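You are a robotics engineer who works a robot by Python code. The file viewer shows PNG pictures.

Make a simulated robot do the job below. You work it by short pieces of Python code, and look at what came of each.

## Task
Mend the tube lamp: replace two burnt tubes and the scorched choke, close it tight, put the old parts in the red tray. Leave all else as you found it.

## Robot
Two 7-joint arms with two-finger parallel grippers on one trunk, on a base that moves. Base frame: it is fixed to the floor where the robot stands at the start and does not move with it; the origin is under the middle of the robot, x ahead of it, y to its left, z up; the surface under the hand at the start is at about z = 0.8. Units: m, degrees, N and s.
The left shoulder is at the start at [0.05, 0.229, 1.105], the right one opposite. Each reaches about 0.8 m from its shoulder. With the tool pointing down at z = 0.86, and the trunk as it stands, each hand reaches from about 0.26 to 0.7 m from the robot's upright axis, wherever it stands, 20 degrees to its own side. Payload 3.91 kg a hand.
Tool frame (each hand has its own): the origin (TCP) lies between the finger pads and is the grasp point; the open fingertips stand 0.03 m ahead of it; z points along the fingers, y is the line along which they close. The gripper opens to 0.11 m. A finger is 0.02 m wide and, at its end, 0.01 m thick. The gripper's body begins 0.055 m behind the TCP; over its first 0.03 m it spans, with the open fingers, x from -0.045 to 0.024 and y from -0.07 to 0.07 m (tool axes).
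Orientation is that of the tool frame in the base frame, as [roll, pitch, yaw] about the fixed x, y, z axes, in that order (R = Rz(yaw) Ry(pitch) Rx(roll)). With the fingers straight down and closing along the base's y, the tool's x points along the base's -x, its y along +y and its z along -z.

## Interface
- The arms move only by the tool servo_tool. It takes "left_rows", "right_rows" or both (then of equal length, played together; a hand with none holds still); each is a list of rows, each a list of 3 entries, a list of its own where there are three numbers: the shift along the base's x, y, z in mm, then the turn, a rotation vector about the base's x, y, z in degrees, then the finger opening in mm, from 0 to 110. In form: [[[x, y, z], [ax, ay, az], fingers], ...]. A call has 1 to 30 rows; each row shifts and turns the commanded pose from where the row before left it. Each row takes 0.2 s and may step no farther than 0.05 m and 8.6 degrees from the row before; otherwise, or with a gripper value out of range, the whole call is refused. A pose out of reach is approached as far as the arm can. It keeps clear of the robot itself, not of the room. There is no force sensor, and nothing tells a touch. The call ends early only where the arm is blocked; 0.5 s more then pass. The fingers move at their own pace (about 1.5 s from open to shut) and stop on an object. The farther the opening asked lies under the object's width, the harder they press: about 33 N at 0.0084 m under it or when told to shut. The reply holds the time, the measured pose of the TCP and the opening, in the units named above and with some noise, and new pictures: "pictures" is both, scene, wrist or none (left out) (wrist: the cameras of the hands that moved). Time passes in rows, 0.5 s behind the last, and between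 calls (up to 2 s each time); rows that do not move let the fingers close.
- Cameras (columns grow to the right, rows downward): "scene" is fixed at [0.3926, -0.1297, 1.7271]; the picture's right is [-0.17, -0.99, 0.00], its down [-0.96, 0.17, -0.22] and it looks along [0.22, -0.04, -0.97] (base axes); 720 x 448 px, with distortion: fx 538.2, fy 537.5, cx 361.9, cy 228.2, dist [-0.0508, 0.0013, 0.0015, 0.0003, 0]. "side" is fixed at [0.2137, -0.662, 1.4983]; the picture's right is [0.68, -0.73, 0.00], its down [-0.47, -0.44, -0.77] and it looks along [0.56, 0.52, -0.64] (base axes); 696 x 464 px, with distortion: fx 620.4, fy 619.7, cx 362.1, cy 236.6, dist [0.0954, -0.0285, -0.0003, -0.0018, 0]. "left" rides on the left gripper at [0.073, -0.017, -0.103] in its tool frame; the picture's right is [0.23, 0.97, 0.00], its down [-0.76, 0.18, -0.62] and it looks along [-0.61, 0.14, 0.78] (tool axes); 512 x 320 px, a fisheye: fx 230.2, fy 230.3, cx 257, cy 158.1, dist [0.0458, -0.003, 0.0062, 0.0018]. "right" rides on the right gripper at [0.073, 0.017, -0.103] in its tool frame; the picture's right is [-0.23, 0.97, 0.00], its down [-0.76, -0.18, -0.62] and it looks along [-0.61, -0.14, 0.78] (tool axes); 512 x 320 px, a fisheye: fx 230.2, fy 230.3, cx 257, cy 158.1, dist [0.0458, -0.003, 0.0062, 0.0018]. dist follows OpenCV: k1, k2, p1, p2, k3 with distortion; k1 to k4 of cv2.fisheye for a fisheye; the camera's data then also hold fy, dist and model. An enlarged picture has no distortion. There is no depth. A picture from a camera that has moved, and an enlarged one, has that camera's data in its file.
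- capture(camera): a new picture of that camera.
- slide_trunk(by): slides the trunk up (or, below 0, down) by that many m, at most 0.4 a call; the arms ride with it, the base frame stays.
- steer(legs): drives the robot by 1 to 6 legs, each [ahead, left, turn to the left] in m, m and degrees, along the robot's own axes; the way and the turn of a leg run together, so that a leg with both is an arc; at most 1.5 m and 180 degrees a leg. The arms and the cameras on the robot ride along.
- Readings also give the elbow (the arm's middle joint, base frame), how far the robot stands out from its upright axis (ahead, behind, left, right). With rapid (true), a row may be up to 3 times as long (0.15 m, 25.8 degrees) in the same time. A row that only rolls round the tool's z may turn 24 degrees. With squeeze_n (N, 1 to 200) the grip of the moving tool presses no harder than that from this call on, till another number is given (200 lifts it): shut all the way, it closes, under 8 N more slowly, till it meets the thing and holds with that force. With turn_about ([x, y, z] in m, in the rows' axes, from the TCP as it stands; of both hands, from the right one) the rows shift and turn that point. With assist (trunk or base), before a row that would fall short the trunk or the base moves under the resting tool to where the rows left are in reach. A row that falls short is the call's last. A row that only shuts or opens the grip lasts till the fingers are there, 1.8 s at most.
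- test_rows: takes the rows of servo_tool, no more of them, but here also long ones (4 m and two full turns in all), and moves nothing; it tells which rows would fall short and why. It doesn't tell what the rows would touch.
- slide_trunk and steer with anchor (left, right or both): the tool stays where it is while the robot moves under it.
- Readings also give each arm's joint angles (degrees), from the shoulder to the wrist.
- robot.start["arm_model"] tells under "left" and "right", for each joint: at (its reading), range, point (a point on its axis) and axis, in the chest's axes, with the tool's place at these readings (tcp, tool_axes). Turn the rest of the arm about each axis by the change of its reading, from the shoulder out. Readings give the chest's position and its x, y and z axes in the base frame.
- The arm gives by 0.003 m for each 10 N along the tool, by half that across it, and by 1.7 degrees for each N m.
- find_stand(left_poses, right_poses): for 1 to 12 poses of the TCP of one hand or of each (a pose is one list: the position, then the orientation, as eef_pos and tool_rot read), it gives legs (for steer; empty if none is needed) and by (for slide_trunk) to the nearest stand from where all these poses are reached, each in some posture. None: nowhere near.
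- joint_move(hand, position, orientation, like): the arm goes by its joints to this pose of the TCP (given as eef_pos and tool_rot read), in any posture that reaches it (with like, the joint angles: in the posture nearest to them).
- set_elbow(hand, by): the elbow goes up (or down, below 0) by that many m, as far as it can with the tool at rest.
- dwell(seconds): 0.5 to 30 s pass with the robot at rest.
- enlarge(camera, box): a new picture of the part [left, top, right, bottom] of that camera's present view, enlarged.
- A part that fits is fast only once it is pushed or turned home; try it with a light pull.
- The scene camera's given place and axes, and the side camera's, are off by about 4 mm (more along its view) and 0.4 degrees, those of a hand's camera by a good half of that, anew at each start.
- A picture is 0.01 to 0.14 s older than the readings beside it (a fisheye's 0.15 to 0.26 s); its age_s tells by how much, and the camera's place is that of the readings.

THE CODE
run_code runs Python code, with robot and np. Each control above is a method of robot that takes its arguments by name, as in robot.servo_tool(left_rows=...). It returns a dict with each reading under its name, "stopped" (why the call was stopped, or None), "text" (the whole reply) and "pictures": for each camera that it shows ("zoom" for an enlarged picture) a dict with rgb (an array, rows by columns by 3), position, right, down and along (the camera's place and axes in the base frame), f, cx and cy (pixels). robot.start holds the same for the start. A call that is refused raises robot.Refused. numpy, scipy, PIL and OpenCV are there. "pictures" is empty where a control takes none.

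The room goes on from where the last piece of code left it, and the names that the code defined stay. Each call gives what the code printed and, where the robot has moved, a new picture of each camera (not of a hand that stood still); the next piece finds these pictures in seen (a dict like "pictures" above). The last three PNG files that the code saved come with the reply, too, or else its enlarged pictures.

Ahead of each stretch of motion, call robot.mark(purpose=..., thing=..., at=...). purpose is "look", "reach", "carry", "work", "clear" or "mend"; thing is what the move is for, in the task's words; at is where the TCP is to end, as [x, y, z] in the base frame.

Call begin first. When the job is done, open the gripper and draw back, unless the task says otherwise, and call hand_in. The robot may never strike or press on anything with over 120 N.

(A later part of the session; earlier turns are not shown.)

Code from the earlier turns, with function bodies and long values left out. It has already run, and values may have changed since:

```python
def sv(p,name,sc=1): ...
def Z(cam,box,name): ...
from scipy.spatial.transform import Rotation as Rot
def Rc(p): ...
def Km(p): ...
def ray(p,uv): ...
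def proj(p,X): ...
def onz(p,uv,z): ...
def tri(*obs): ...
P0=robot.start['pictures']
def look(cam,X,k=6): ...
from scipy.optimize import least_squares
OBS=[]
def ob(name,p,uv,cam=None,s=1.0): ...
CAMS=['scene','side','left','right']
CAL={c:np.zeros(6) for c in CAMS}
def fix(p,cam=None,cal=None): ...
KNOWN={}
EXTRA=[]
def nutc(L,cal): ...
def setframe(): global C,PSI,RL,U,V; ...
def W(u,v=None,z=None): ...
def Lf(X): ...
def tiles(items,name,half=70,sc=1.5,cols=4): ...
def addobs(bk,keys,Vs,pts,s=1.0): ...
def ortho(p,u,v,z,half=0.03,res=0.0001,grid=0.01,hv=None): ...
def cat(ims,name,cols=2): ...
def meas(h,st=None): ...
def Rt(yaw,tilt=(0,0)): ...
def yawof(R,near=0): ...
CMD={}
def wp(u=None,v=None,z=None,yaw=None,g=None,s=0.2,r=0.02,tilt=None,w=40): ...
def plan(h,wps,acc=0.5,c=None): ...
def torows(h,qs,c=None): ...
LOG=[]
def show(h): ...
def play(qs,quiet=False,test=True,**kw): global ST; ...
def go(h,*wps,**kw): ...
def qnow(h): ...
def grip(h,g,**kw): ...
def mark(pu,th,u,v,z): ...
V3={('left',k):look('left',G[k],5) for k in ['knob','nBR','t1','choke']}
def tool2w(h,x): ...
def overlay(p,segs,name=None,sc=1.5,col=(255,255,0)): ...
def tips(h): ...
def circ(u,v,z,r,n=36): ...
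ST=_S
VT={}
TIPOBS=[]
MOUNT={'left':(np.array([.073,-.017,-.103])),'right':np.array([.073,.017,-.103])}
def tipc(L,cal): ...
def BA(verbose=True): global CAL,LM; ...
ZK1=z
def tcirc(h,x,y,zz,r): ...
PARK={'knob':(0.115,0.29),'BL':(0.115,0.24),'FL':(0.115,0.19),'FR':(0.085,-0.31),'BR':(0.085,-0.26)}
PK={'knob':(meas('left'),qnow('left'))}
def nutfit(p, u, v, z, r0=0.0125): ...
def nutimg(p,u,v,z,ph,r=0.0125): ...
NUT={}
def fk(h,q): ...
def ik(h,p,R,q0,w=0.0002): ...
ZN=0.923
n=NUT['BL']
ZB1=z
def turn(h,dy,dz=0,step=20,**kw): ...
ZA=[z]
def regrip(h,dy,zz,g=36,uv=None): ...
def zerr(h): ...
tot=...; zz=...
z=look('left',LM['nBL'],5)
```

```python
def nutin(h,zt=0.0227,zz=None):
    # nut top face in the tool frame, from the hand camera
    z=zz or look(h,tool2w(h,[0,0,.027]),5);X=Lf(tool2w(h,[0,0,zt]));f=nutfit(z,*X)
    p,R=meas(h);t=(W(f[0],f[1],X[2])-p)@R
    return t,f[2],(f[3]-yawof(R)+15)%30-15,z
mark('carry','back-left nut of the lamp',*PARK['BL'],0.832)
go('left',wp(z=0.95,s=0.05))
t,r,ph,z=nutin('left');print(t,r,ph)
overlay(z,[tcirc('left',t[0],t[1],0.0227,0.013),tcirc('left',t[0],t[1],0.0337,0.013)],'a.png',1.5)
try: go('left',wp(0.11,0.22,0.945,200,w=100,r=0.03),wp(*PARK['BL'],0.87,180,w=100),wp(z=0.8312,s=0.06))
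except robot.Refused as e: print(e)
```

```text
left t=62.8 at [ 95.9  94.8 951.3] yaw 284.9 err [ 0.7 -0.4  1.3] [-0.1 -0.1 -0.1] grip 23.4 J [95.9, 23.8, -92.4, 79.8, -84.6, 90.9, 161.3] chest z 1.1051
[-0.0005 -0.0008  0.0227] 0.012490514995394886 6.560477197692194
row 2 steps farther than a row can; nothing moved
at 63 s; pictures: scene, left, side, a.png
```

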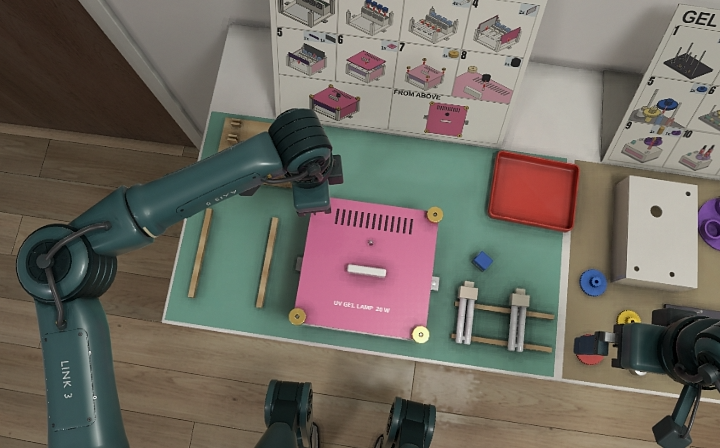

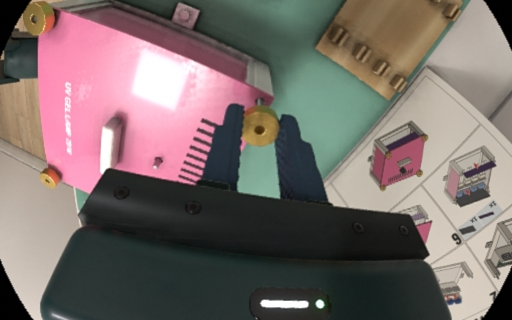

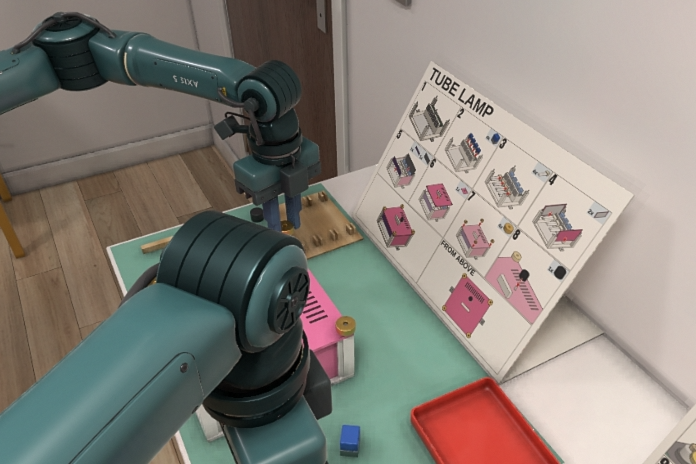

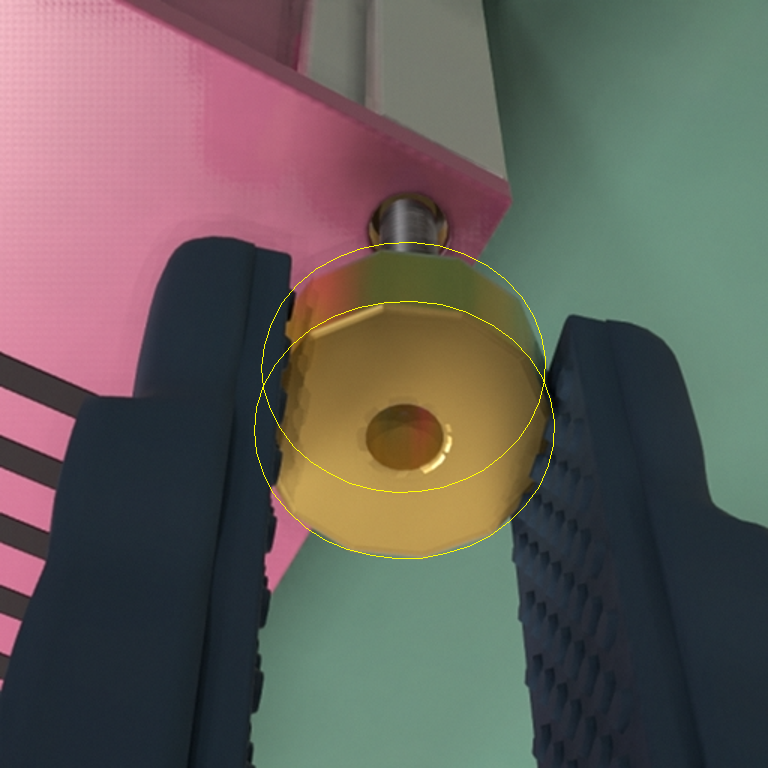

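```python
go('left',wp(0.11,0.22,0.945,215,r=0.03),wp(*PARK['BL'],0.86,180),wp(z=0.8305,s=0.05))
PK['BL']=(meas('left'),qnow('left'))
mark('clear','back-left nut of the lamp',*PARK['BL'],0.88)
grip('left',40)
n=NUT['FL']
for y in(-45,-75):
    qs=plan('left',[wp(z=0.88,s=0.15),wp(0.07,0.22,0.955,130,r=0.03,w=90),wp(n['u'],n['v'],0.955,y,r=0.015,w=90),wp(z=0.935,s=0.08)])
    print(len(qs),robot.test_rows(left_rows=torows('left',qs)[0])['text'][:200])
```

```text
left t=66.8 at [115.3 240.5 835.2] yaw 180.0 err [0.3 0.5 4.7] [ 0.2 -0.1 -0. ] grip 23.4 J [83.5, 39.5, -94.9, 77.5, -93.1, 80.2, 38.9] chest z 1.1066
left t=67.6 at [116.1 240.1 831.2] yaw 180.0 err [1.1 0.1 0.7] [ 0.2 -0.  -0. ] grip 40.5 J [83.2, 39.4, -95.0, 77.3, -93.2, 79.9, 38.9] chest z 1.1059
17 every row is in reach
19 every row is in reach
at 68 s; pictures: scene, left, side
```

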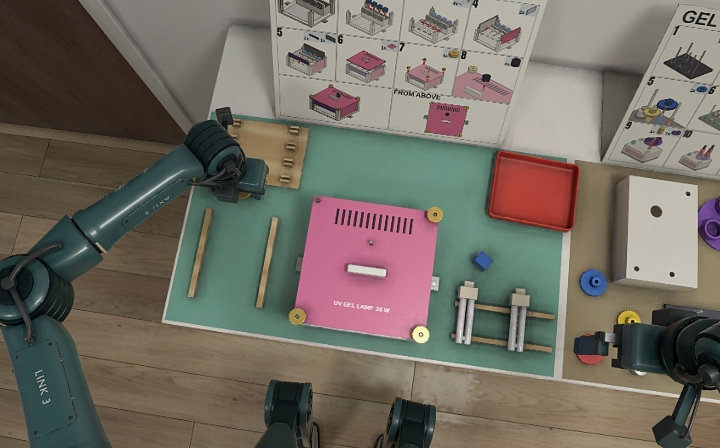

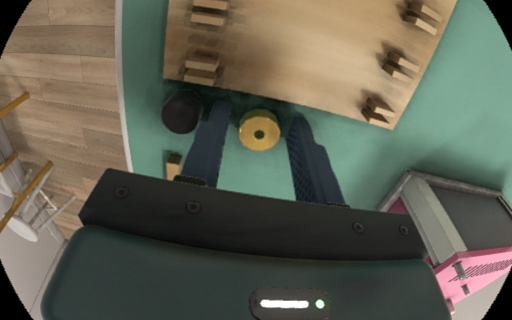

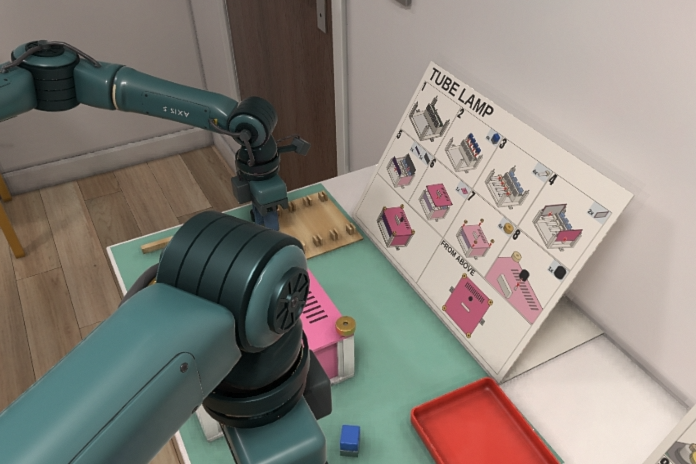

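```python
def go(h,*wps,hold=1,**kw):
    qs=plan(h,wps);play({h:qs+[qs[-1]]*hold},**kw)
mark('reach','front-left nut of the lamp',n['u'],n['v'],ZN)
go('left',wp(z=0.89,s=0.15),wp(0.07,0.22,0.96,130,r=0.03,w=85),wp(n['u'],n['v'],0.96,-75,r=0.015,w=85),wp(z=0.94,s=0.06),rapid=True,hold=2)
z=look('left',LM['nFL'],5);f=nutfit(z,n['u'],n['v'],n['z']);print(np.round(f,4))
overlay(z,[circ(n['u'],n['v'],n['z'],0.013),circ(n['u'],n['v'],n['z']-0.010,0.013)]+tips('left'),'a.png',1.5)
```

```text
left t=72.3 at [-96.6  94.5 941.6] yaw -74.9 err [-1.7 -0.5  1.6] [-0.  -0.2  0.1] grip 40.5 J [89.7, 36.2, -84.9, 126.1, -87.5, 94.1, -164.6] chest z 1.1077
[-0.0951  0.0954  0.0124 14.584 ]
at 72 s; pictures: scene, left, side, a.png
```

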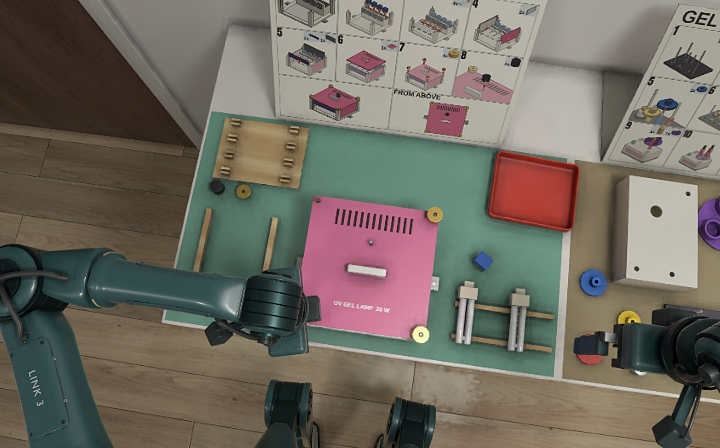

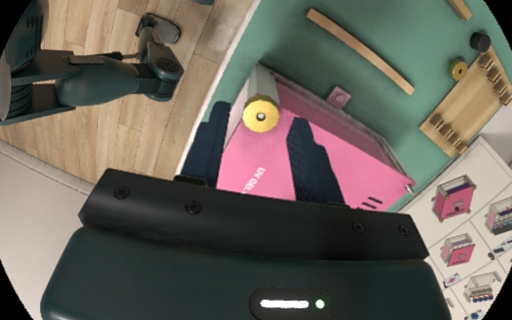

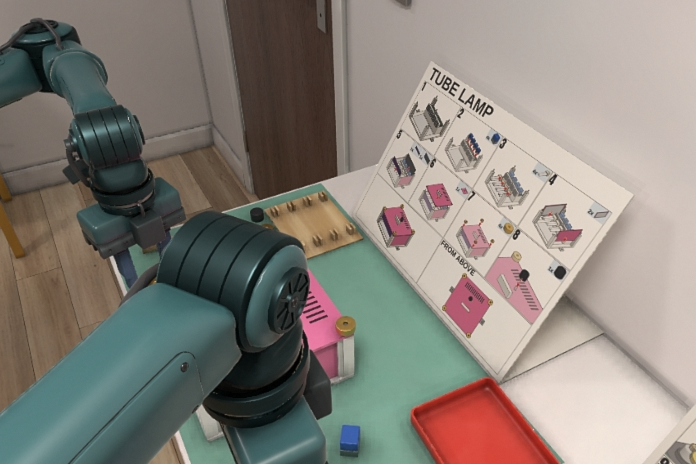

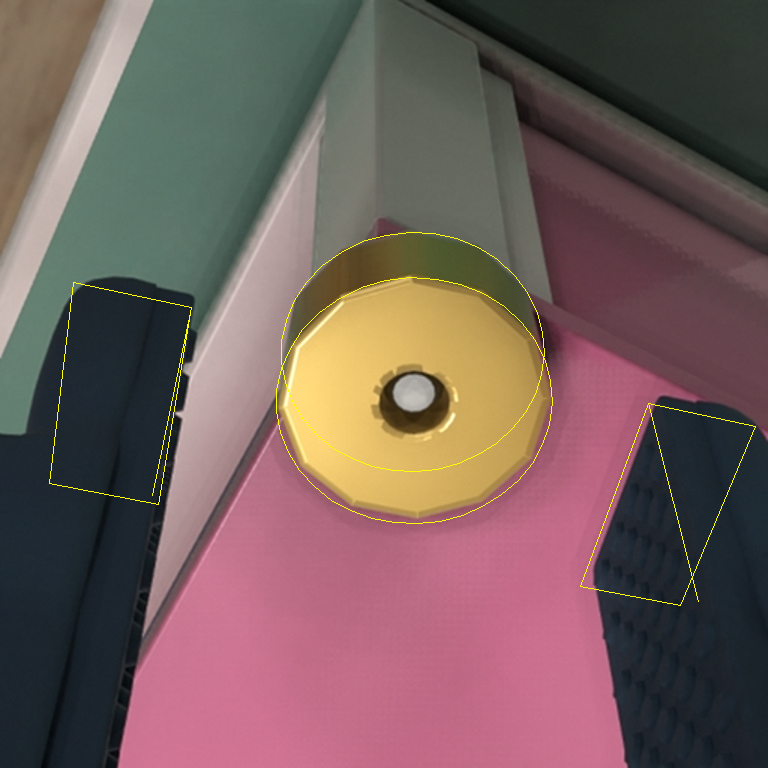

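```python
ob('nFL',z,proj(fix(z),W(f[0],f[1],n['z']))[0])
def unscrew(h,k,name,last=160):
    n=NUT[k]
    go(h,wp(n['u'],n['v'],ZN,g=36,s=0.04))
    grip(h,0)
    mark('work',name,n['u'],n['v'],ZN+0.005)
    for i in range(4):
        turn(h,330,0.001,step=23)
        regrip(h,-330,qnow(h)[2])
    turn(h,last,0.0045,step=23)
unscrew('left','FL','front-left nut of the lamp')
t,r,ph,z=nutin('left');print(t,r,ph);sv(z,'a.png')
```

```text
left t=73.6 at [-97.6  94.4 924.1] yaw -75.0 err [-2.7 -0.5  1.1] [-0.1 -0.  -0. ] grip 35.6 J [87.8, 36.3, -86.4, 126.0, -90.1, 92.8, -164.8] chest z 1.1077
left t=74.4 at [-94.9  95.9 924.7] yaw -74.8 err [-0.   0.9  1.7] [-0.  -0.2  0.2] grip 24.0 J [87.8, 36.4, -86.4, 125.9, -90.2, 92.8, -164.9] chest z 1.1077
left t=78.0 at [-94.4  94.9 925. ] yaw 255.2 err [ 0.5 -0.   1. ] [ 0.2 -0.1  0.2] grip 23.0 J [90.0, 36.2, -88.2, 125.8, -89.2, 91.6, 165.2] chest z 1.1077
left t=83.0 at [-94.5  94.3 925.3] yaw -75.0 err [ 0.4 -0.7  1.3] [ 0.1 -0.1 -0. ] grip 24.5 J [88.9, 36.3, -86.5, 125.9, -89.1, 92.9, -164.9] chest z 1.1047
left t=86.6 at [-93.1  95.  926.7] yaw 255.2 err [ 1.9 -0.   1.7] [ 0.3 -0.4  0.2] grip 24.5 J [91.3, 36.3, -89.2, 125.8, -88.5, 90.9, 165.3] chest z 1.1067
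left t=91.4 at [-95.7  95.  926.6] yaw -75.1 err [-0.8  0.1  1.6] [-0.1 -0.1 -0.1] grip 24.6 J [88.7, 36.5, -86.2, 125.9, -89.2, 92.9, -165.1] chest z 1.1055
left t=95.0 at [-95.2  94.8 927. ] yaw 255.1 err [-0.3 -0.2  1. ] [ 0.2 -0.1  0.1] grip 24.6 J [91.0, 36.3, -88.8, 125.8, -88.4, 91.2, 165.1] chest z 1.1067
left t=100.1 at [-94.9  95.1 926.8] yaw -75.0 err [0.  0.1 0.8] [-0.1  0.1 -0. ] grip 23.2 J [89.5, 36.4, -86.1, 125.7, -88.2, 93.0, -165.1] chest z 1.1026
left t=103.8 at [-95.   95.9 930.3] yaw 255.1 err [-0.1  0.9  3.3] [0.  0.  0.1] grip 23.2 J [91.8, 36.3, -88.6, 125.7, -87.4, 91.3, 165.0] chest z 1.1038
left t=108.5 at [-95.3  93.8 930.3] yaw -74.9 err [-0.4 -1.2  3.3] [ 0.1 -0.2  0.1] grip 24.7 J [88.3, 36.2, -85.1, 125.8, -89.0, 94.0, -164.9] chest z 1.1053
left t=110.6 at [-95.8  94.2 934.2] yaw 85.0 err [-0.9 -0.8  2.7] [-0.  -0.1 -0. ] grip 24.6 J [90.1, 36.2, -86.6, 125.8, -88.0, 92.9, -4.7] chest z 1.1072
[-0.0013 -0.0012  0.0227] 0.012308928100258907 -10.738655168732976
at 111 s; pictures: scene, left, side, a.png
```

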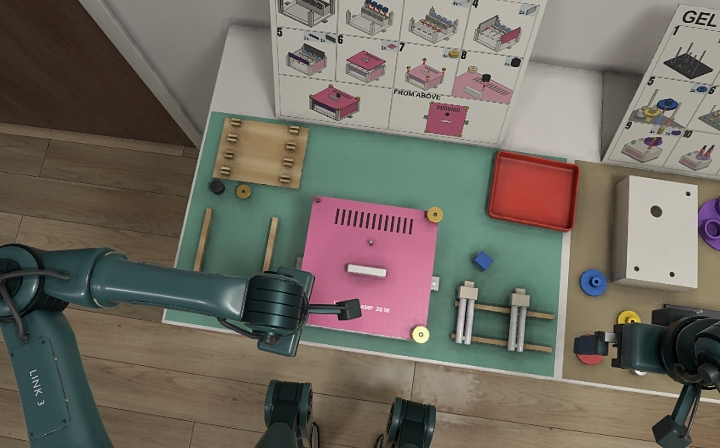

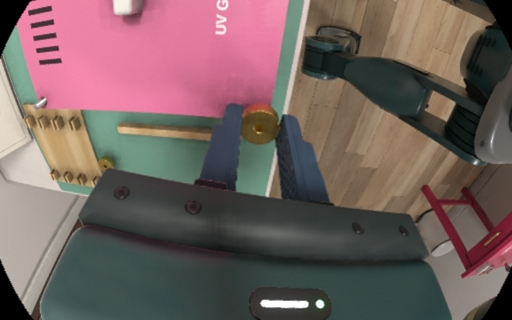

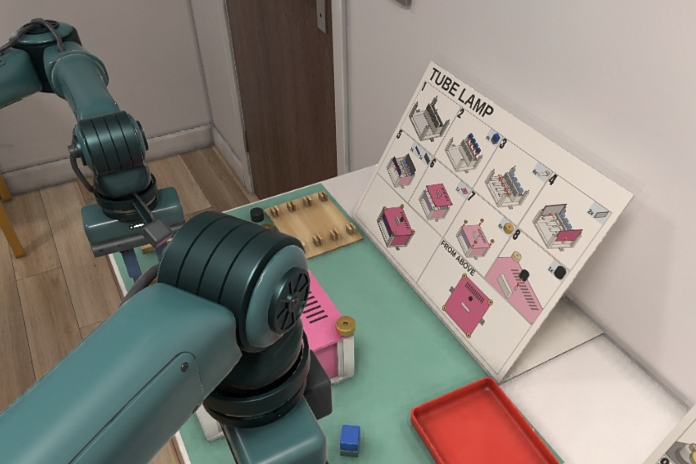

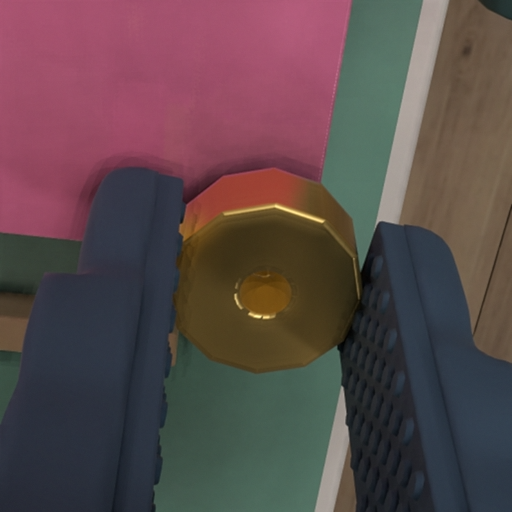

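```python
mark('carry','front-left nut of the lamp',*PARK['FL'],0.832)
go('left',wp(z=0.955,s=0.06,r=0.008),wp(0.09,0.18,0.95,165,r=0.03),wp(*PARK['FL'],0.87,180),wp(z=0.838,s=0.06),hold=2)
t,r,ph,z=nutin('left');print(t,r,ph)
overlay(z,[tcirc('left',t[0],t[1],0.0227,0.013),tcirc('left',t[0],t[1],0.0327,0.013)],'a.png',1.5)
```

```text
left t=115.0 at [112.9 190.  841.2] yaw 179.8 err [-2.1  0.   3.2] [-0.1  0.  -0.2] grip 24.6 J [83.4, 34.3, -93.0, 78.4, -94.0, 82.3, 44.8] chest z 1.1048
[ 0.0001 -0.0005  0.0227] 0.012386395180227664 -7.534562965915683
at 115 s; pictures: scene, left, side, a.png
```

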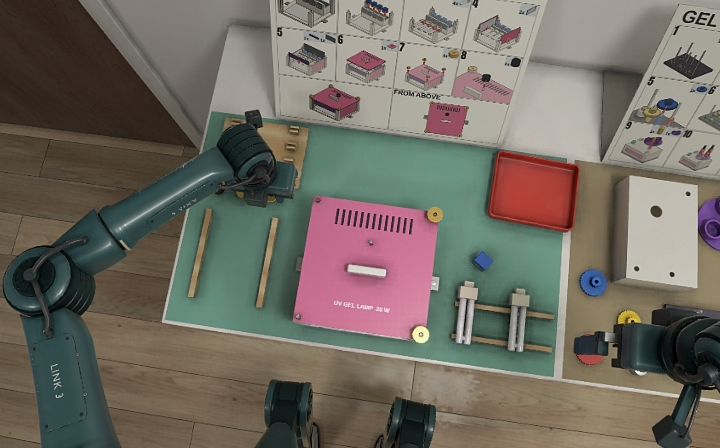

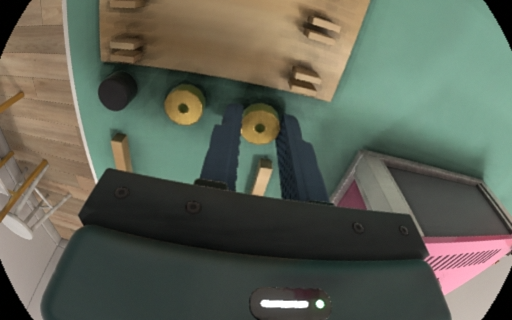

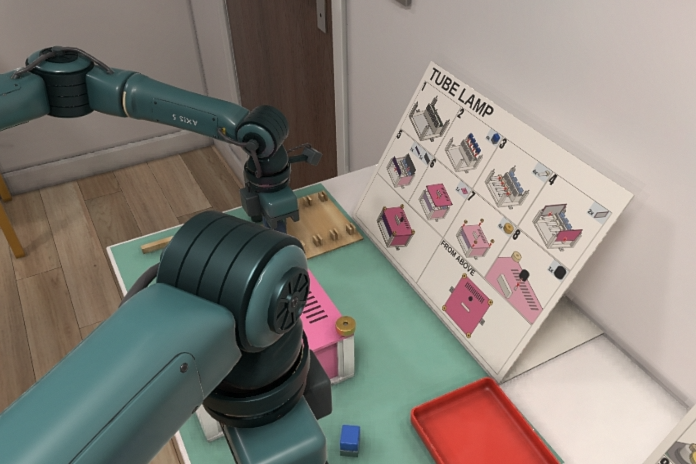

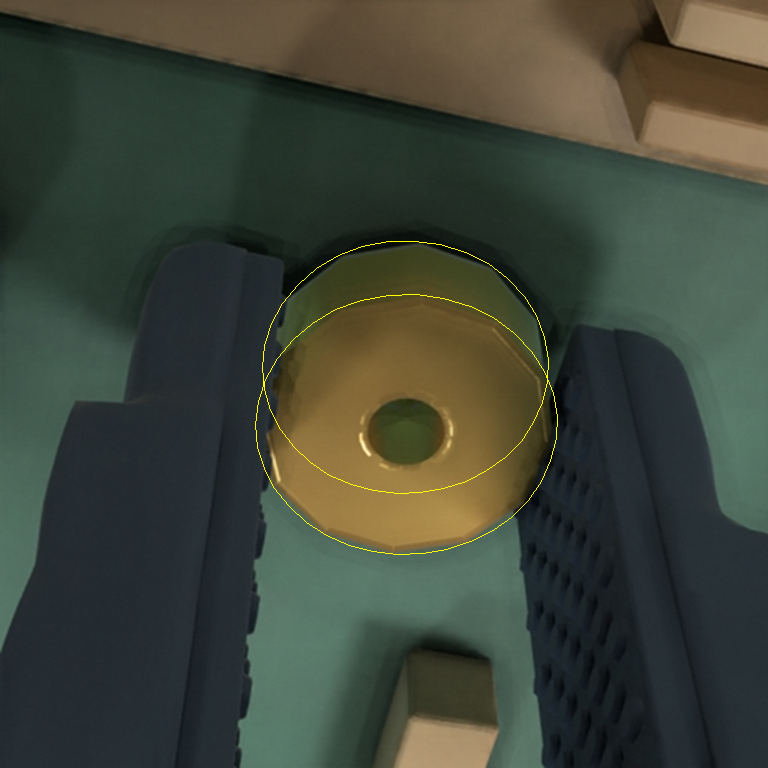

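```python
def sync(h,k=1.0):
    p,R=meas(h);CMD[h]['p']=CMD[h]['p']+k*(p-CMD[h]['p'])
sync('left')
go('left',wp(z=0.831,s=0.03))
PK['FL']=(meas('left'),qnow('left'))
mark('clear','front-left nut of the lamp',0.06,0.22,0.98)
grip('left',40)
go('left',wp(z=0.89,s=0.15),wp(0.03,0.23,1.0,90,r=0.03))
show('right')
n=NUT['FR']
for y in(-255,-285):
    q,e=ik('right',W(n['u'],n['v'],0.96),Rt(y),np.array([90,35,-87,125,-88,92,160.]));print(y,q.round(0),e)
```

```text
left t=116.1 at [113.4 188.7 835.7] yaw 179.8 err [ 0.5 -1.3  4.7] [-0.2 -0.1 -0.2] grip 24.6 J [82.8, 34.1, -93.0, 77.7, -94.3, 81.7, 44.4] chest z 1.1055
left t=116.9 at [113.6 189.1 829.7] yaw 179.8 err [ 0.7 -0.9 -1.3] [-0.2 -0.1 -0.2] grip 39.5 J [82.3, 34.2, -93.3, 77.8, -94.6, 81.1, 44.5] chest z 1.1044
left t=120.4 at [ 31.3 230.7 997.8] yaw 90.2 err [ 1.3  0.7 -2.2] [-0.2 -0.   0.2] grip 39.4 J [97.9, 50.1, -84.6, 101.1, -82.6, 100.1, -37.4] chest z 1.1015
right t=120.4 at [ -90.2 -337.  1081.5] yaw -0.4 err [-2.   0.1  0. ] [ 0.1 -0.   0. ] grip 109.9 J [-7.1, 120.5, 24.4, 116.3, -56.0, 89.6, -145.3] chest z 1.1015
-255 [ 94.  35. -84. 124. -83.  95. 164.] 7.066614698958418e-06
-285 [ 145.   16. -138.  124.  -48.   48.  172.] 0.00017078080122788364
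at 120 s; pictures: scene, left, side
```

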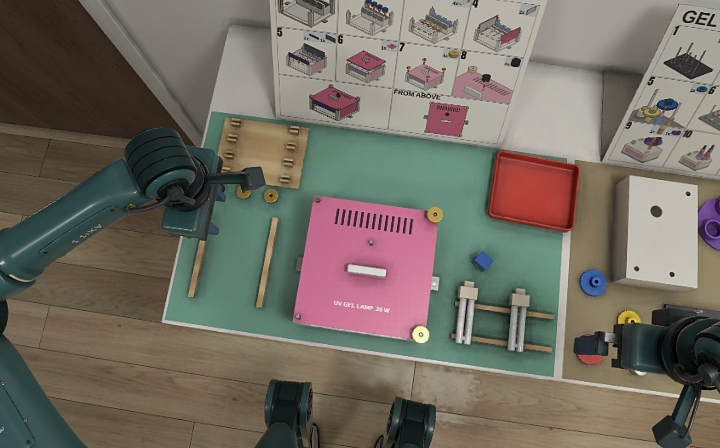

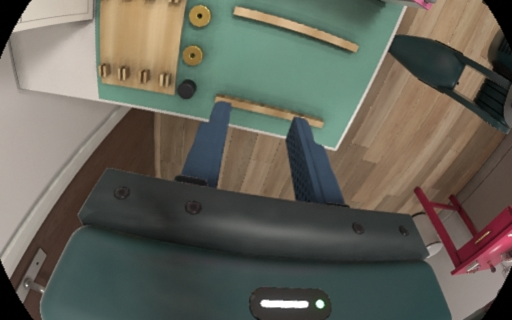

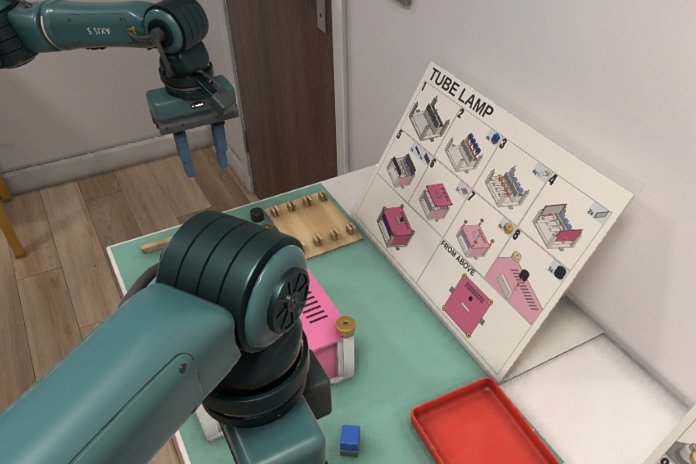

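```python
def chest2L(X): return Lf(np.array(ST['chest position'])+np.array(X)@np.array(ST['chest axes']))
q0=np.array(ST['right_joint angles'])
q1,e=ik('right',W(n['u'],n['v'],1.0),Rt(-255),np.array([94,35,-84,124,-83,95,164.]));print(q1.round(1),e)
for t in np.linspace(0,1,11):
    p,R,pts=fk('right',q0+(q1-q0)*t)
    body=np.array([[0,.065,.03],[0,-.065,.03],[.09,.017,-.09],[0,.07,-.055],[0,-.07,-.055]])@R.T+p
    print(round(t,1),chest2L(p).round(3),'elbow',chest2L(pts[3]).round(2),'low',chest2L(body)[:,2].min().round(3),'tilt',np.degrees(np.arccos(-R[2,2])).round(0))
```

```text
[ 98.   34.7 -80.3 122.4 -76.7  98.3 163.7] 8.194459256705144e-06
0.0 [-0.089 -0.336  1.081] elbow [-0.35 -0.49  1.26] low 1.051 tilt 0.0
0.1 [-0.1   -0.362  1.067] elbow [-0.37 -0.51  1.22] low 1.031 tilt 6.0
0.2 [-0.105 -0.37   1.046] elbow [-0.38 -0.53  1.18] low 1.009 tilt 13.0
0.3 [-0.103 -0.358  1.024] elbow [-0.38 -0.54  1.13] low 0.995 tilt 19.0
0.4 [-0.095 -0.331  1.006] elbow [-0.35 -0.54  1.09] low 0.964 tilt 24.0
0.5 [-0.086 -0.291  0.995] elbow [-0.32 -0.53  1.06] low 0.942 tilt 27.0
0.6 [-0.078 -0.245  0.992] elbow [-0.27 -0.51  1.05] low 0.935 tilt 28.0
0.7 [-0.076 -0.197  0.994] elbow [-0.23 -0.49  1.05] low 0.942 tilt 26.0
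0.8 [-0.08  -0.153  0.998] elbow [-0.18 -0.46  1.07] low 0.956 tilt 20.0
0.9 [-0.088 -0.118  1.   ] elbow [-0.15 -0.43  1.1 ] low 0.968 tilt 11.0
code39:8: RuntimeWarning: invalid value encountered in arccos
  print(round(t,1),chest2L(p).round(3),'elbow',chest2L(pts[3]).round(2),'low',chest2L(body)[:,2].min().round(3),'tilt',np.degrees(np.arccos(-R[2,2])).round(0))
1.0 [-0.095 -0.095  1.   ] elbow [-0.12 -0.39  1.14] low 0.97 tilt nan
at 120 s; pictures: none, as the robot has not moved
```

```python
mark('reach','front-right nut of the lamp',n['u'],n['v'],ZN)
ST=robot.joint_move(hand='right',position=W(n['u'],n['v'],1.0).tolist(),orientation=Rot.from_matrix(Rt(-255)).as_euler('xyz',degrees=True).tolist(),like=q1.tolist())
print(ST['stopped'])
CMD['right']=dict(p=W(n['u'],n['v'],1.0),R=Rt(-255),yaw=-255.,tilt=np.zeros(2),g=110.);show('right')
go('right',wp(z=0.942,g=42,s=0.08),hold=2)
z=look('right',LM['nFR'],5);f=nutfit(z,n['u'],n['v'],n['z']);print(np.round(f,4))
overlay(z,[circ(n['u'],n['v'],n['z'],0.013),circ(n['u'],n['v'],n['z']-0.010,0.013)]+tips('right'),'a.png',1.5)
```

```text
None
right t=127.0 at [-94.4 -95.3 999.5] yaw -255.0 err [ 0.5 -0.4 -0.5] [-0.3  0.  -0. ] grip 109.9 J [96.8, 34.4, -79.5, 122.4, -77.4, 99.1, 163.9] chest z 1.1043
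right t=129.0 at [-94.5 -93.9 942.3] yaw -254.9 err [0.3 1.  0.3] [-0.2 -0.1  0.1] grip 41.9 J [90.5, 35.1, -84.7, 124.7, -86.4, 94.5, 164.2] chest z 1.1043
[-0.0954 -0.093   0.0124  6.019 ]
at 129 s; pictures: scene, right, side, a.png
```

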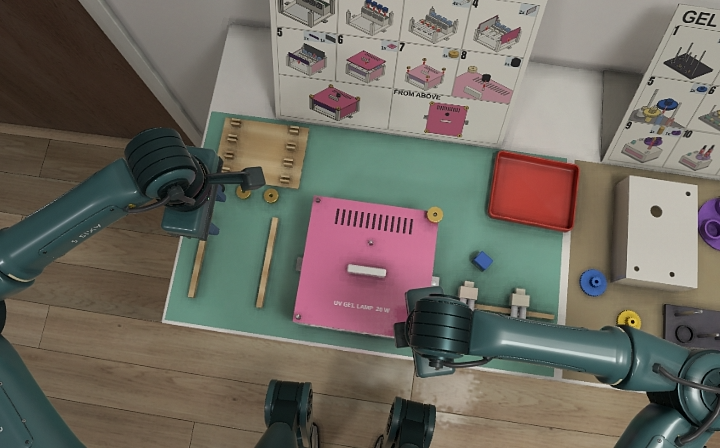

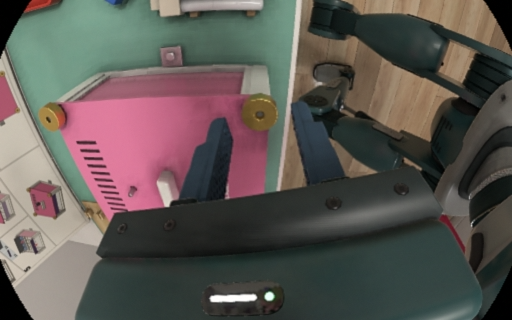

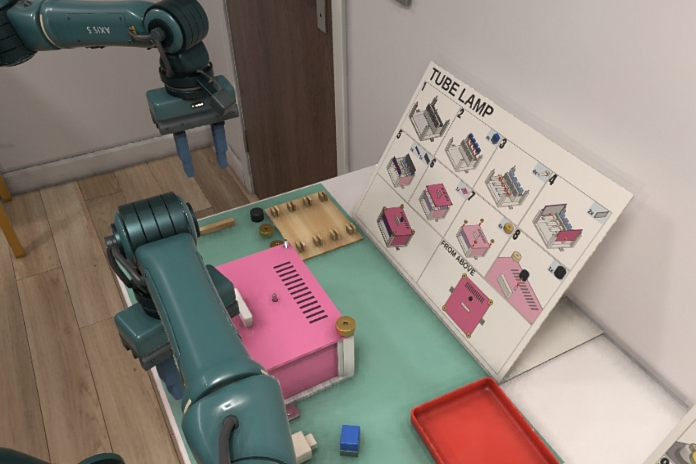

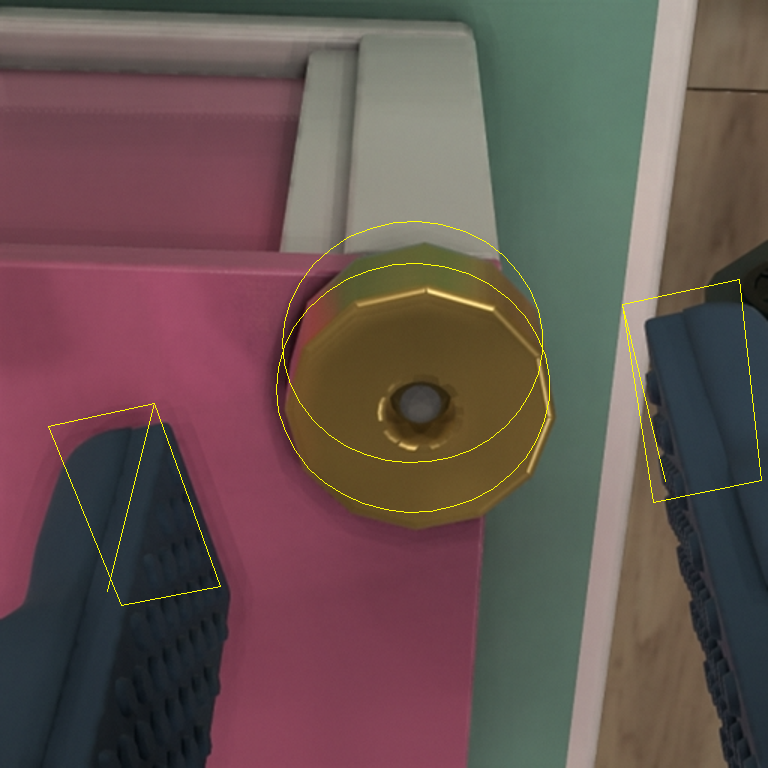

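```python
MT={}
for h,(pos,rt,dn,al) in {'left':([0.073,-0.017,-0.103],0,0,0),'right':([0.073,0.017,-0.103],0,0,0)}.items():
    p,R=meas(h,robot.start);MT[h]=(R.T@(P0[h]['position']-p),R.T@Rc(P0[h]));print(MT[h])
def toolof(z):
    h=z['cam'];assert not z.get('fixed');R=Rc(z)@MT[h][1].T;return np.array(z['position'])-R@MT[h][0],R
print(Lf(toolof(z)[0]),Lf(meas('right')[0]))
for i in range(3):
    zz=robot.capture(camera='right')['pictures']['right'];zz['cam']='right';print(Lf(toolof(zz)[0]),zz['age_s'])
for st,c in LOG[-14:]: print(st['time_s'],st['robot x, y, heading'],st['chest position'],(Lf(st['left_eef_pos'])*1000).round(1),(Lf(st['right_eef_pos'])*1000).round(1))
```

```text
(array([ 0.0729, -0.0162, -0.103 ]), array([[ 0.2259, -0.7618, -0.6071],
       [ 0.9742,  0.1758,  0.1418],
       [-0.0013, -0.6236,  0.7819]]))
(array([ 0.0752,  0.0189, -0.1018]), array([[-0.2273, -0.7618, -0.6065],
       [ 0.9738, -0.1779, -0.1415],
       [-0.0002, -0.6228,  0.7824]]))
[-0.0949 -0.091   0.9422] [-0.0945 -0.0939  0.9423]
[-0.0949 -0.091   0.9422] 0.175
[-0.0949 -0.091   0.9422] 0.175
[-0.0949 -0.091   0.9422] 0.175
95.0 [0.1158, -0.0251, -18.4] [0.1171, -0.0232, 1.1067] [-95.2  94.8 927. ] [ -88.3 -336.7 1081.6]
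95.7 [0.1158, -0.0251, -18.4] [0.1167, -0.0231, 1.1068] [-94.9  95.1 928.5] [ -88.7 -336.7 1081.7]
99.3 [0.1158, -0.0251, -18.4] [0.1155, -0.0254, 1.1026] [-95.   95.9 928.8] [ -88.6 -336.6 1082.2]
100.1 [0.1159, -0.0251, -18.4] [0.1158, -0.0255, 1.1026] [-94.9  95.1 926.8] [ -88.4 -336.6 1081.7]
103.8 [0.1158, -0.0252, -18.4] [0.1169, -0.0255, 1.1038] [-95.   95.9 930.3] [ -88.4 -336.9 1081.7]
104.3 [0.1158, -0.0251, -18.4] [0.1166, -0.0252, 1.1038] [-97.3  97.6 929.1] [ -88.7 -336.6 1081.8]
108.0 [0.1158, -0.0251, -18.4] [0.1151, -0.024, 1.1053] [-96.9  94.3 928.5] [ -88.7 -336.7 1081.8]
108.5 [0.1159, -0.0251, -18.4] [0.1154, -0.024, 1.1053] [-95.3  93.8 930.3] [ -88.4 -336.6 1081.7]
110.6 [0.1158, -0.0251, -18.4] [0.1159, -0.0239, 1.1072] [-95.8  94.2 934.2] [ -88.7 -336.7 1081.6]
115.0 [0.1158, -0.0251, -18.4] [0.1156, -0.0251, 1.1048] [112.9 190.  841.2] [ -88.7 -336.7 1081.8]
116.1 [0.1158, -0.0251, -18.4] [0.1144, -0.0244, 1.1055] [113.4 188.7 835.7] [ -89.7 -336.9 1080.4]
116.9 [0.1158, -0.0251, -18.4] [0.1165, -0.0255, 1.1044] [113.6 189.1 829.7] [ -90.1 -337.2 1081.6]
120.4 [0.1158, -0.0251, -18.4] [0.1155, -0.0242, 1.1015] [ 31.3 230.7 997.8] [ -90.2 -337.  1081.5]
129.0 [0.1158, -0.0251, -18.4] [0.1149, -0.0247, 1.1043] [ 31.2 230.7 997.7] [-94.5 -93.9 942.3]
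at 129 s; pictures: none, as the robot has not moved
```

```python
def stat(t): return min(LOG,key=lambda l:abs(l[0]['time_s']-t))[0]
def fkw(h,st):
    p,R,_=fk(h,st[h+'_joint angles']);return np.array(st['chest position'])+p@np.array(st['chest axes'])
pairs=[(dict(P0['left'],cam='left'),robot.start),(V3['left','knob'],stat(4)),(ZK1,stat(8)),(ZB1,stat(15.4))]+[(a,stat(t)) for a,t in zip(ZA,[21,22.8,23.4,32.6,34.7,44.7,61.7])]+[(dict(P0['right'],cam='right'),robot.start),(VT['right',1],stat(4)),(z,ST)]
for zc,st in pairs:
    h=zc['cam'];R=Rc(zc)@MT[h][1].T;pc=np.array(zc['position'])-R@MOUNT[h];p,Rm=meas(h,st)
    print(h,st['time_s'],'yaw %.0f'%yawof(R),'cam',(Lf(pc)*1000).round(1),'cam-eef',((pc-p)@RL*1000).round(1),'fk-eef',((fkw(h,st)-p)@RL*1000).round(1),'rot',(Rot.from_matrix(R@Rm.T).as_rotvec(degrees=True)@RL).round(2))
```

```text
left 0.0 yaw 18 cam [-161.6  146.6 1045. ] cam-eef [-0.2  0.8 -0. ] fk-eef [-0.4 -0.1 -0.8] rot [ 0. -0. -0.]
left 4.0 yaw -0 cam [ 36.5   2.7 946.9] cam-eef [0.1 0.3 0.2] fk-eef [ 0.4  0.5 -0.3] rot [-0.02  0.07  0.12]
left 8.0 yaw -0 cam [ 34.6  -1.9 947.1] cam-eef [-0.8 -0.5 -0.7] fk-eef [1.5 1.4 0.4] rot [-0.06  0.1   0.06]
left 15.4 yaw -45 cam [ 94.3  96.2 940.6] cam-eef [ 0.2 -0.2  1.6] fk-eef [-0.7 -1.3  1. ] rot [ 0.06 -0.01  0.06]
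left 21.0 yaw 165 cam [ 92.7  95.4 924.2] cam-eef [-0.9  0.5  0.7] fk-eef [-0.3  0.9 -0.7] rot [ 0.04 -0.05  0.06]
left 22.8 yaw -75 cam [ 96.3  94.5 923.3] cam-eef [ 0.7  1.3 -1. ] fk-eef [ 0.7 -0.  -1.1] rot [-0.05  0.02  0.02]
left 23.4 yaw -75 cam [ 96.3  94.5 923.3] cam-eef [ 0.8  1.3 -1. ] fk-eef [ 0.9  0.1 -0.4] rot [0.02 0.13 0.03]
left 32.6 yaw 120 cam [ 95.1  95.7 925.4] cam-eef [0.5 0.4 0.2] fk-eef [0.2 1.2 0. ] rot [ 0.12 -0.11  0.17]
left 34.7 yaw -75 cam [ 94.5  94.3 925.5] cam-eef [-0.1  0.1  0.1] fk-eef [ 0.3  1.1 -0.1] rot [-0.03  0.04  0.11]
left 44.7 yaw -75 cam [ 95.6  95.9 929. ] cam-eef [0.8 1.2 1.5] fk-eef [2.  0.4 0.5] rot [0.11 0.08 0.15]
left 61.7 yaw -75 cam [ 96.4  95.3 932.1] cam-eef [ 0.7  0.7 -0.3] fk-eef [-1.9  0.3  0.2] rot [-0.08  0.11  0.09]
right 0.0 yaw 18 cam [-117.9 -223.2 1080.9] cam-eef [-2.7  1.1 -1.2] fk-eef [-2.5  1.3 -1.6] rot [ 0. -0. -0.]
right 4.0 yaw -1 cam [ -89.7 -336.6 1081.3] cam-eef [-1.6  0.5 -0.3] fk-eef [0.4 1.2 0.3] rot [-0.1  -0.06 -0.18]
right 129.0 yaw 105 cam [-96.2 -93.6 941. ] cam-eef [-1.7  0.3 -1.3] fk-eef [-1.1 -0.8  0.1] rot [0.08 0.03 0.01]
at 129 s; pictures: none, as the robot has not moved
```

```python
for h,sg in(('left',1),('right',-1)):
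    rt=np.array([sg*.2268,.9739,0]);al=np.array([-.6065,sg*.1413,.7824]);al/=np.linalg.norm(al);rt-=al*(al@rt);rt/=np.linalg.norm(rt)
    MT[h]=(np.array([.07305,-sg*.017,-.103]),np.stack([rt,np.cross(al,rt),al],1))
TIPOBS=[(h,p,dc,toolof(p),sx,s,g) for h,p,dc,_,sx,s,g in TIPOBS]
ob('nFR',z,proj(fix(z),W(f[0],f[1],n['z']))[0])
def BA(verbose=True):
    global CAL,LM,GOFF
    names=sorted({o[0] for o in OBS}|set(KNOWN))
    X0=[KNOWN[n][0] if n in KNOWN else (LM[n] if n in LM else tri(*[(o[1],o[2]) for o in OBS if o[0]==n])[0]) for n in names]
    dirs=np.array([Rc(o[1]).T@ray(o[1],o[2])[1] for o in OBS])
    Rs=np.array([Rc(o[1]) for o in OBS]);Ps=np.array([o[1]['position'] for o in OBS]);ci=np.array([CAMS.index(o[1]['cam']) for o in OBS]);ni=np.array([names.index(o[0]) for o in OBS]);ss=np.array([o[3] for o in OBS])
    gk=sorted({tuple(p) for p,c in zip(Ps,ci) if c>1});gi=np.array([gk.index(tuple(p)) if c>1 else len(gk) for p,c in zip(Ps,ci)]);nl=24+3*len(names)
    def un(x): return {c:x[6*i:6*i+6] for i,c in enumerate(CAMS)},{n:x[24+3*i:27+3*i] for i,n in enumerate(names)}
    def res(x,det=False):
        cal,L=un(x);cc=x[:24].reshape(4,6);dR=Rot.from_rotvec(cc[:,3:]).as_matrix();go_=np.vstack([x[nl:].reshape(-1,6),np.zeros(6)])
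        d=np.einsum('nij,njk,nk->ni',Rs,dR[ci],dirs);d=d+np.cross(go_[gi,3:],d);v=x[24:nl].reshape(-1,3)[ni]-Ps-go_[gi,:3]-np.einsum('nij,nj->ni',Rs,cc[ci,:3])
        e=v-d*(d*v).sum(1,keepdims=True);sg=ss*0.0003
        if det: return [(o[0],o[1]['cam'],(x*1000).round(1)) for o,x in zip(OBS,e)]
        r=list((e/sg[:,None]).ravel())+list((go_[:-1]/([.0009]*3+[.0018]*3)).ravel())
        for c in CAMS: r+=list(cal[c]/((1 if c in('scene','side') else .6)*np.array([.003,.003,.005,.005,.005,.005])))
        for n,(X,sg) in KNOWN.items(): r+=list((L[n]-X)/sg)
        for f in EXTRA: r+=list(f(L,cal))
        return np.array(r)
    s=least_squares(res,np.r_[np.concatenate([CAL[c] for c in CAMS]),np.ravel(X0),np.zeros(6*len(gk))],x_scale=0.001)
    CAL,LM=un(s.x); sd=np.sqrt(np.diag(np.linalg.inv(s.jac.T@s.jac)))
    if verbose:
        for c in CAMS: print(c,(CAL[c][:3]*1000).round(1),np.degrees(CAL[c][3:]).round(2))
        for i,n in enumerate(names): print(n,((LM[n] if n in('tipgeom','gl') else Lf(LM[n]))*1000).round(1),(sd[24+3*i:27+3*i]*1000).round(1))
        print('cost',s.cost,'worst',sorted(res(s.x,True),key=lambda d:-np.linalg.norm(d[2]))[:4])
BA()
def tool2w(h,x,z=None):
    p,R=toolof(z) if z is not None else meas(h); return p+np.array(x)@R.T
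def tips(z):
    h=z['cam'];g=ST[h+'_grip_width']/2
    return [tool2w(h,[[.01,s*g,.03],[-.01,s*g,.03],[-.01,s*(g+.01),.03],[.01,s*(g+.01),.03],[.01,s*g,.03],[.01,s*g,0]],z) for s in(1,-1)]
def tcirc(z,x,y,zz,r): a=np.linspace(0,2*np.pi,37); return tool2w(z['cam'],np.stack([x+r*np.cos(a),y+r*np.sin(a),np.full(37,zz)],1),z)
def nutin(h,zt=0.0227,zz=None):
    z=zz or look(h,tool2w(h,[0,0,.027]),5);X=Lf(tool2w(h,[0,0,zt],z));f=nutfit(z,*X)
    p,R=toolof(z);t=(W(f[0],f[1],X[2])-p)@R
    return t,f[2],(f[3]-yawof(R)+15)%30-15,z
f=nutfit(z,n['u'],n['v'],n['z']);print('nut',np.round(f,4),'tool',Lf(toolof(z)[0]))
overlay(z,[circ(f[0],f[1],n['z'],0.013)]+tips(z),'a.png',1.5)
```

```text
scene [-1.2 -1.3 -3.8] [ 0.13 -0.2  -0.13]
side [-2.2  0.3  0.6] [-0.08 -0.21  0.13]
left [-1.8 -1.1  0.6] [-0.17 -0.03 -0.04]
right [-2.2 -0.5 -1.1] [ 0.09 -0.07  0.  ]
bolt [  -0.  -115.2  806.4] [0.7 0.6 1.4]
choke [  47.4 -193.4  825.5] [0.7 0.6 1.2]
gl [50.8  0.   0. ] [0.7 1.  1. ]
knob [ 36.9   0.5 905. ] [0.6 0.5 1.1]
nBL [ 95.3  95.4 902.6] [0.7 0.5 1. ]
nBR [ 95.3 -94.7 902.6] [0.6 0.5 1. ]
nFL [-94.8  95.4 902.7] [0.5 0.5 1. ]
nFR [-94.8 -94.8 902.7] [0.5 0.4 1. ]
t1 [ -11.1 -174.1  824.4] [0.6 0.6 1.2]
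t2 [ -11.4 -261.6  825.4] [0.8 0.7 1.8]
tipgeom [ 9.8  0.5 30. ] [0.1 0.3 0.4]
cost 16.410427079063158 worst [('knob', 'right', array([ 0.4, -0.4,  0.3])), ('choke', 'left', array([ 0.4, -0.1,  0.2])), ('choke', 'side', array([-0.3,  0.3, -0.1])), ('bolt', 'scene', array([-0.3,  0.2, -0.1]))]
nut [-0.0956 -0.0944  0.0124 13.7391] tool [-0.0962 -0.0936  0.9411]
at 129 s; pictures: a.png
```

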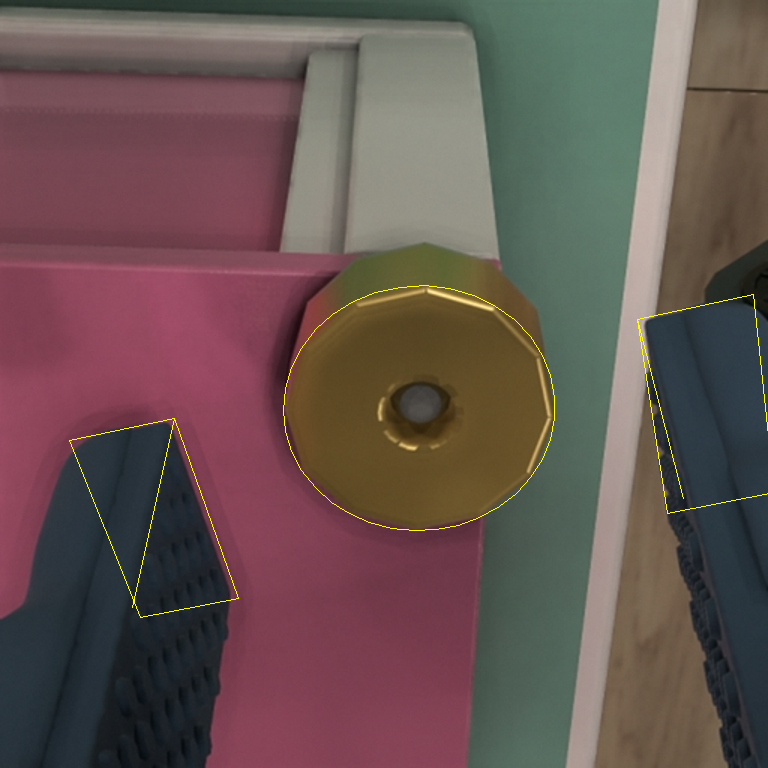

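```python
CMD['left']['p']=CMD['left']['p']+RL@np.array([0.0013,-0.0003,-0.002])
for k in NUT: NUT[k]['u'],NUT[k]['v'],NUT[k]['z']=Lf(LM['n'+k])
NUT['FR']['u']+=0.0002;NUT['FR']['v']-=0.0005
unscrew('right','FR','front-right nut of the lamp',last=165)
t,r,ph,z=nutin('right');print(t,r,ph);sv(z,'a.png')
```

```text
right t=130.3 at [-95.2 -95.1 921.6] yaw -254.9 err [-0.6  0.2 -1.4] [-0.2  0.   0.1] grip 36.4 J [89.0, 35.5, -87.5, 125.0, -89.4, 92.2, 163.9] chest z 1.1041
right t=131.1 at [-95.  -95.  921.6] yaw -254.9 err [-0.4  0.3 -1.4] [-0.2 -0.1  0.1] grip 24.0 J [89.0, 35.5, -87.4, 125.0, -89.5, 92.2, 163.9] chest z 1.1041
right t=134.8 at [-94.5 -95.3 922.6] yaw 75.3 err [ 0.2 -0.1 -1.4] [0.  0.1 0.3] grip 23.4 J [88.1, 35.6, -85.8, 125.0, -89.4, 93.4, -166.3] chest z 1.1022
right t=139.9 at [-94.8 -94.9 923. ] yaw -255.0 err [-0.2  0.4 -1. ] [ 0.  -0.1 -0. ] grip 24.7 J [88.9, 35.5, -87.1, 125.0, -89.5, 92.3, 164.1] chest z 1.1051
right t=143.6 at [-94.4 -95.6 923.8] yaw 75.0 err [ 0.3 -0.3 -1.2] [ 0.1 -0.1 -0. ] grip 24.7 J [88.4, 35.5, -86.2, 125.0, -89.5, 93.0, -165.9] chest z 1.1036
right t=148.4 at [-94.  -94.4 924.8] yaw -255.1 err [ 0.6  0.9 -0.2] [ 0.1 -0.2 -0.1] grip 24.5 J [89.3, 35.6, -87.1, 125.0, -89.0, 92.4, 164.0] chest z 1.1065
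right t=152.1 at [-94.9 -96.1 926. ] yaw 75.0 err [-0.3 -0.8  0. ] [-0.  -0.1 -0. ] grip 24.5 J [87.3, 35.4, -85.1, 125.0, -89.9, 94.0, -166.0] chest z 1.1055
right t=157.0 at [-96.5 -94.5 927. ] yaw -254.8 err [-1.9  0.8  1. ] [-0.  -0.3  0.2] grip 23.0 J [89.5, 35.7, -87.3, 125.3, -89.2, 92.1, 164.0] chest z 1.1057
right t=160.6 at [-93.9 -96.6 928.8] yaw 75.2 err [ 0.7 -1.4  1.8] [-0.2 -0.1  0.2] grip 23.0 J [88.9, 35.4, -85.8, 125.0, -88.9, 93.5, -166.0] chest z 1.1047
right t=165.8 at [-95.2 -94.2 928.6] yaw -255.1 err [-0.6  1.1  1.6] [ 0.  -0.  -0.1] grip 24.8 J [90.5, 35.4, -87.9, 125.0, -88.3, 91.7, 164.1] chest z 1.1065
right t=168.2 at [-94.8 -96.1 932.2] yaw -89.9 err [-0.2 -0.8  0.7] [0.1 0.1 0.1] grip 24.7 J [89.2, 35.6, -85.7, 125.0, -88.4, 93.4, -1.0] chest z 1.1066
[ 0.     -0.0002  0.0227] 0.01195526772577682 -5.501509881925813
at 168 s; pictures: scene, right, side, a.png
```

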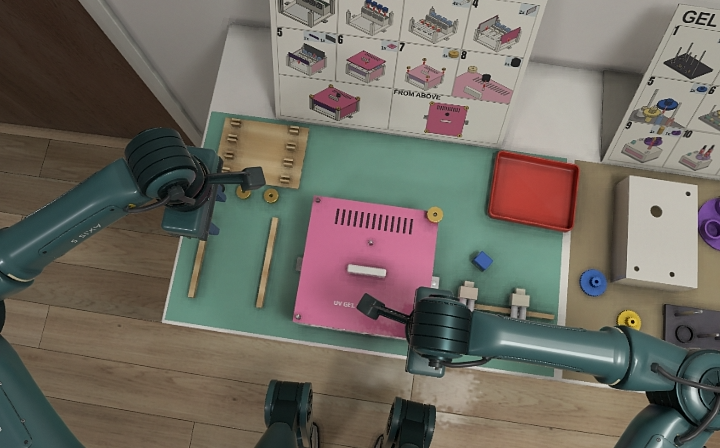

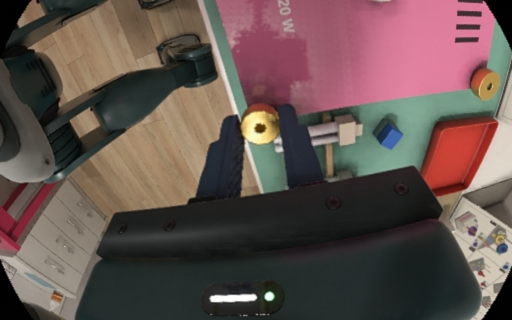

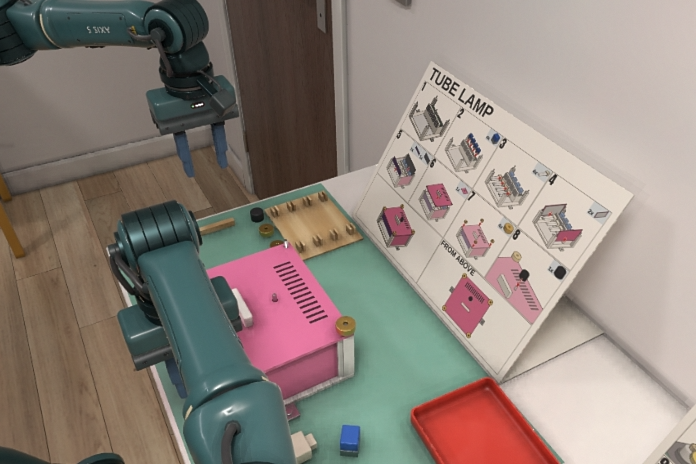

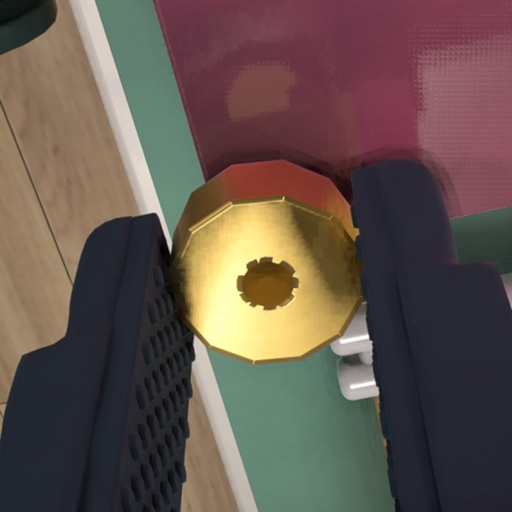

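```python
mark('carry','front-right nut of the lamp',*PARK['FR'],0.835)
go('right',wp(z=0.955,s=0.06,r=0.008),wp(0.06,-0.29,0.93,-165,r=0.03),wp(*PARK['FR'],0.865,-180),wp(z=0.834,s=0.04),hold=1)
t,r,ph,z=nutin('right');print(t,r,ph);sv(z,'a.png')
```

```text
right t=172.5 at [  85.5 -311.8  836.7] yaw -179.7 err [ 0.5 -1.8  2.7] [ 0.2 -0.2  0.3] grip 24.7 J [79.7, 50.5, -88.7, 83.7, -95.7, 82.5, 32.7] chest z 1.1064
[-0.     -0.0003  0.0227] 0.012596290932322262 -6.701183634819813
at 173 s; pictures: scene, right, side, a.png
```

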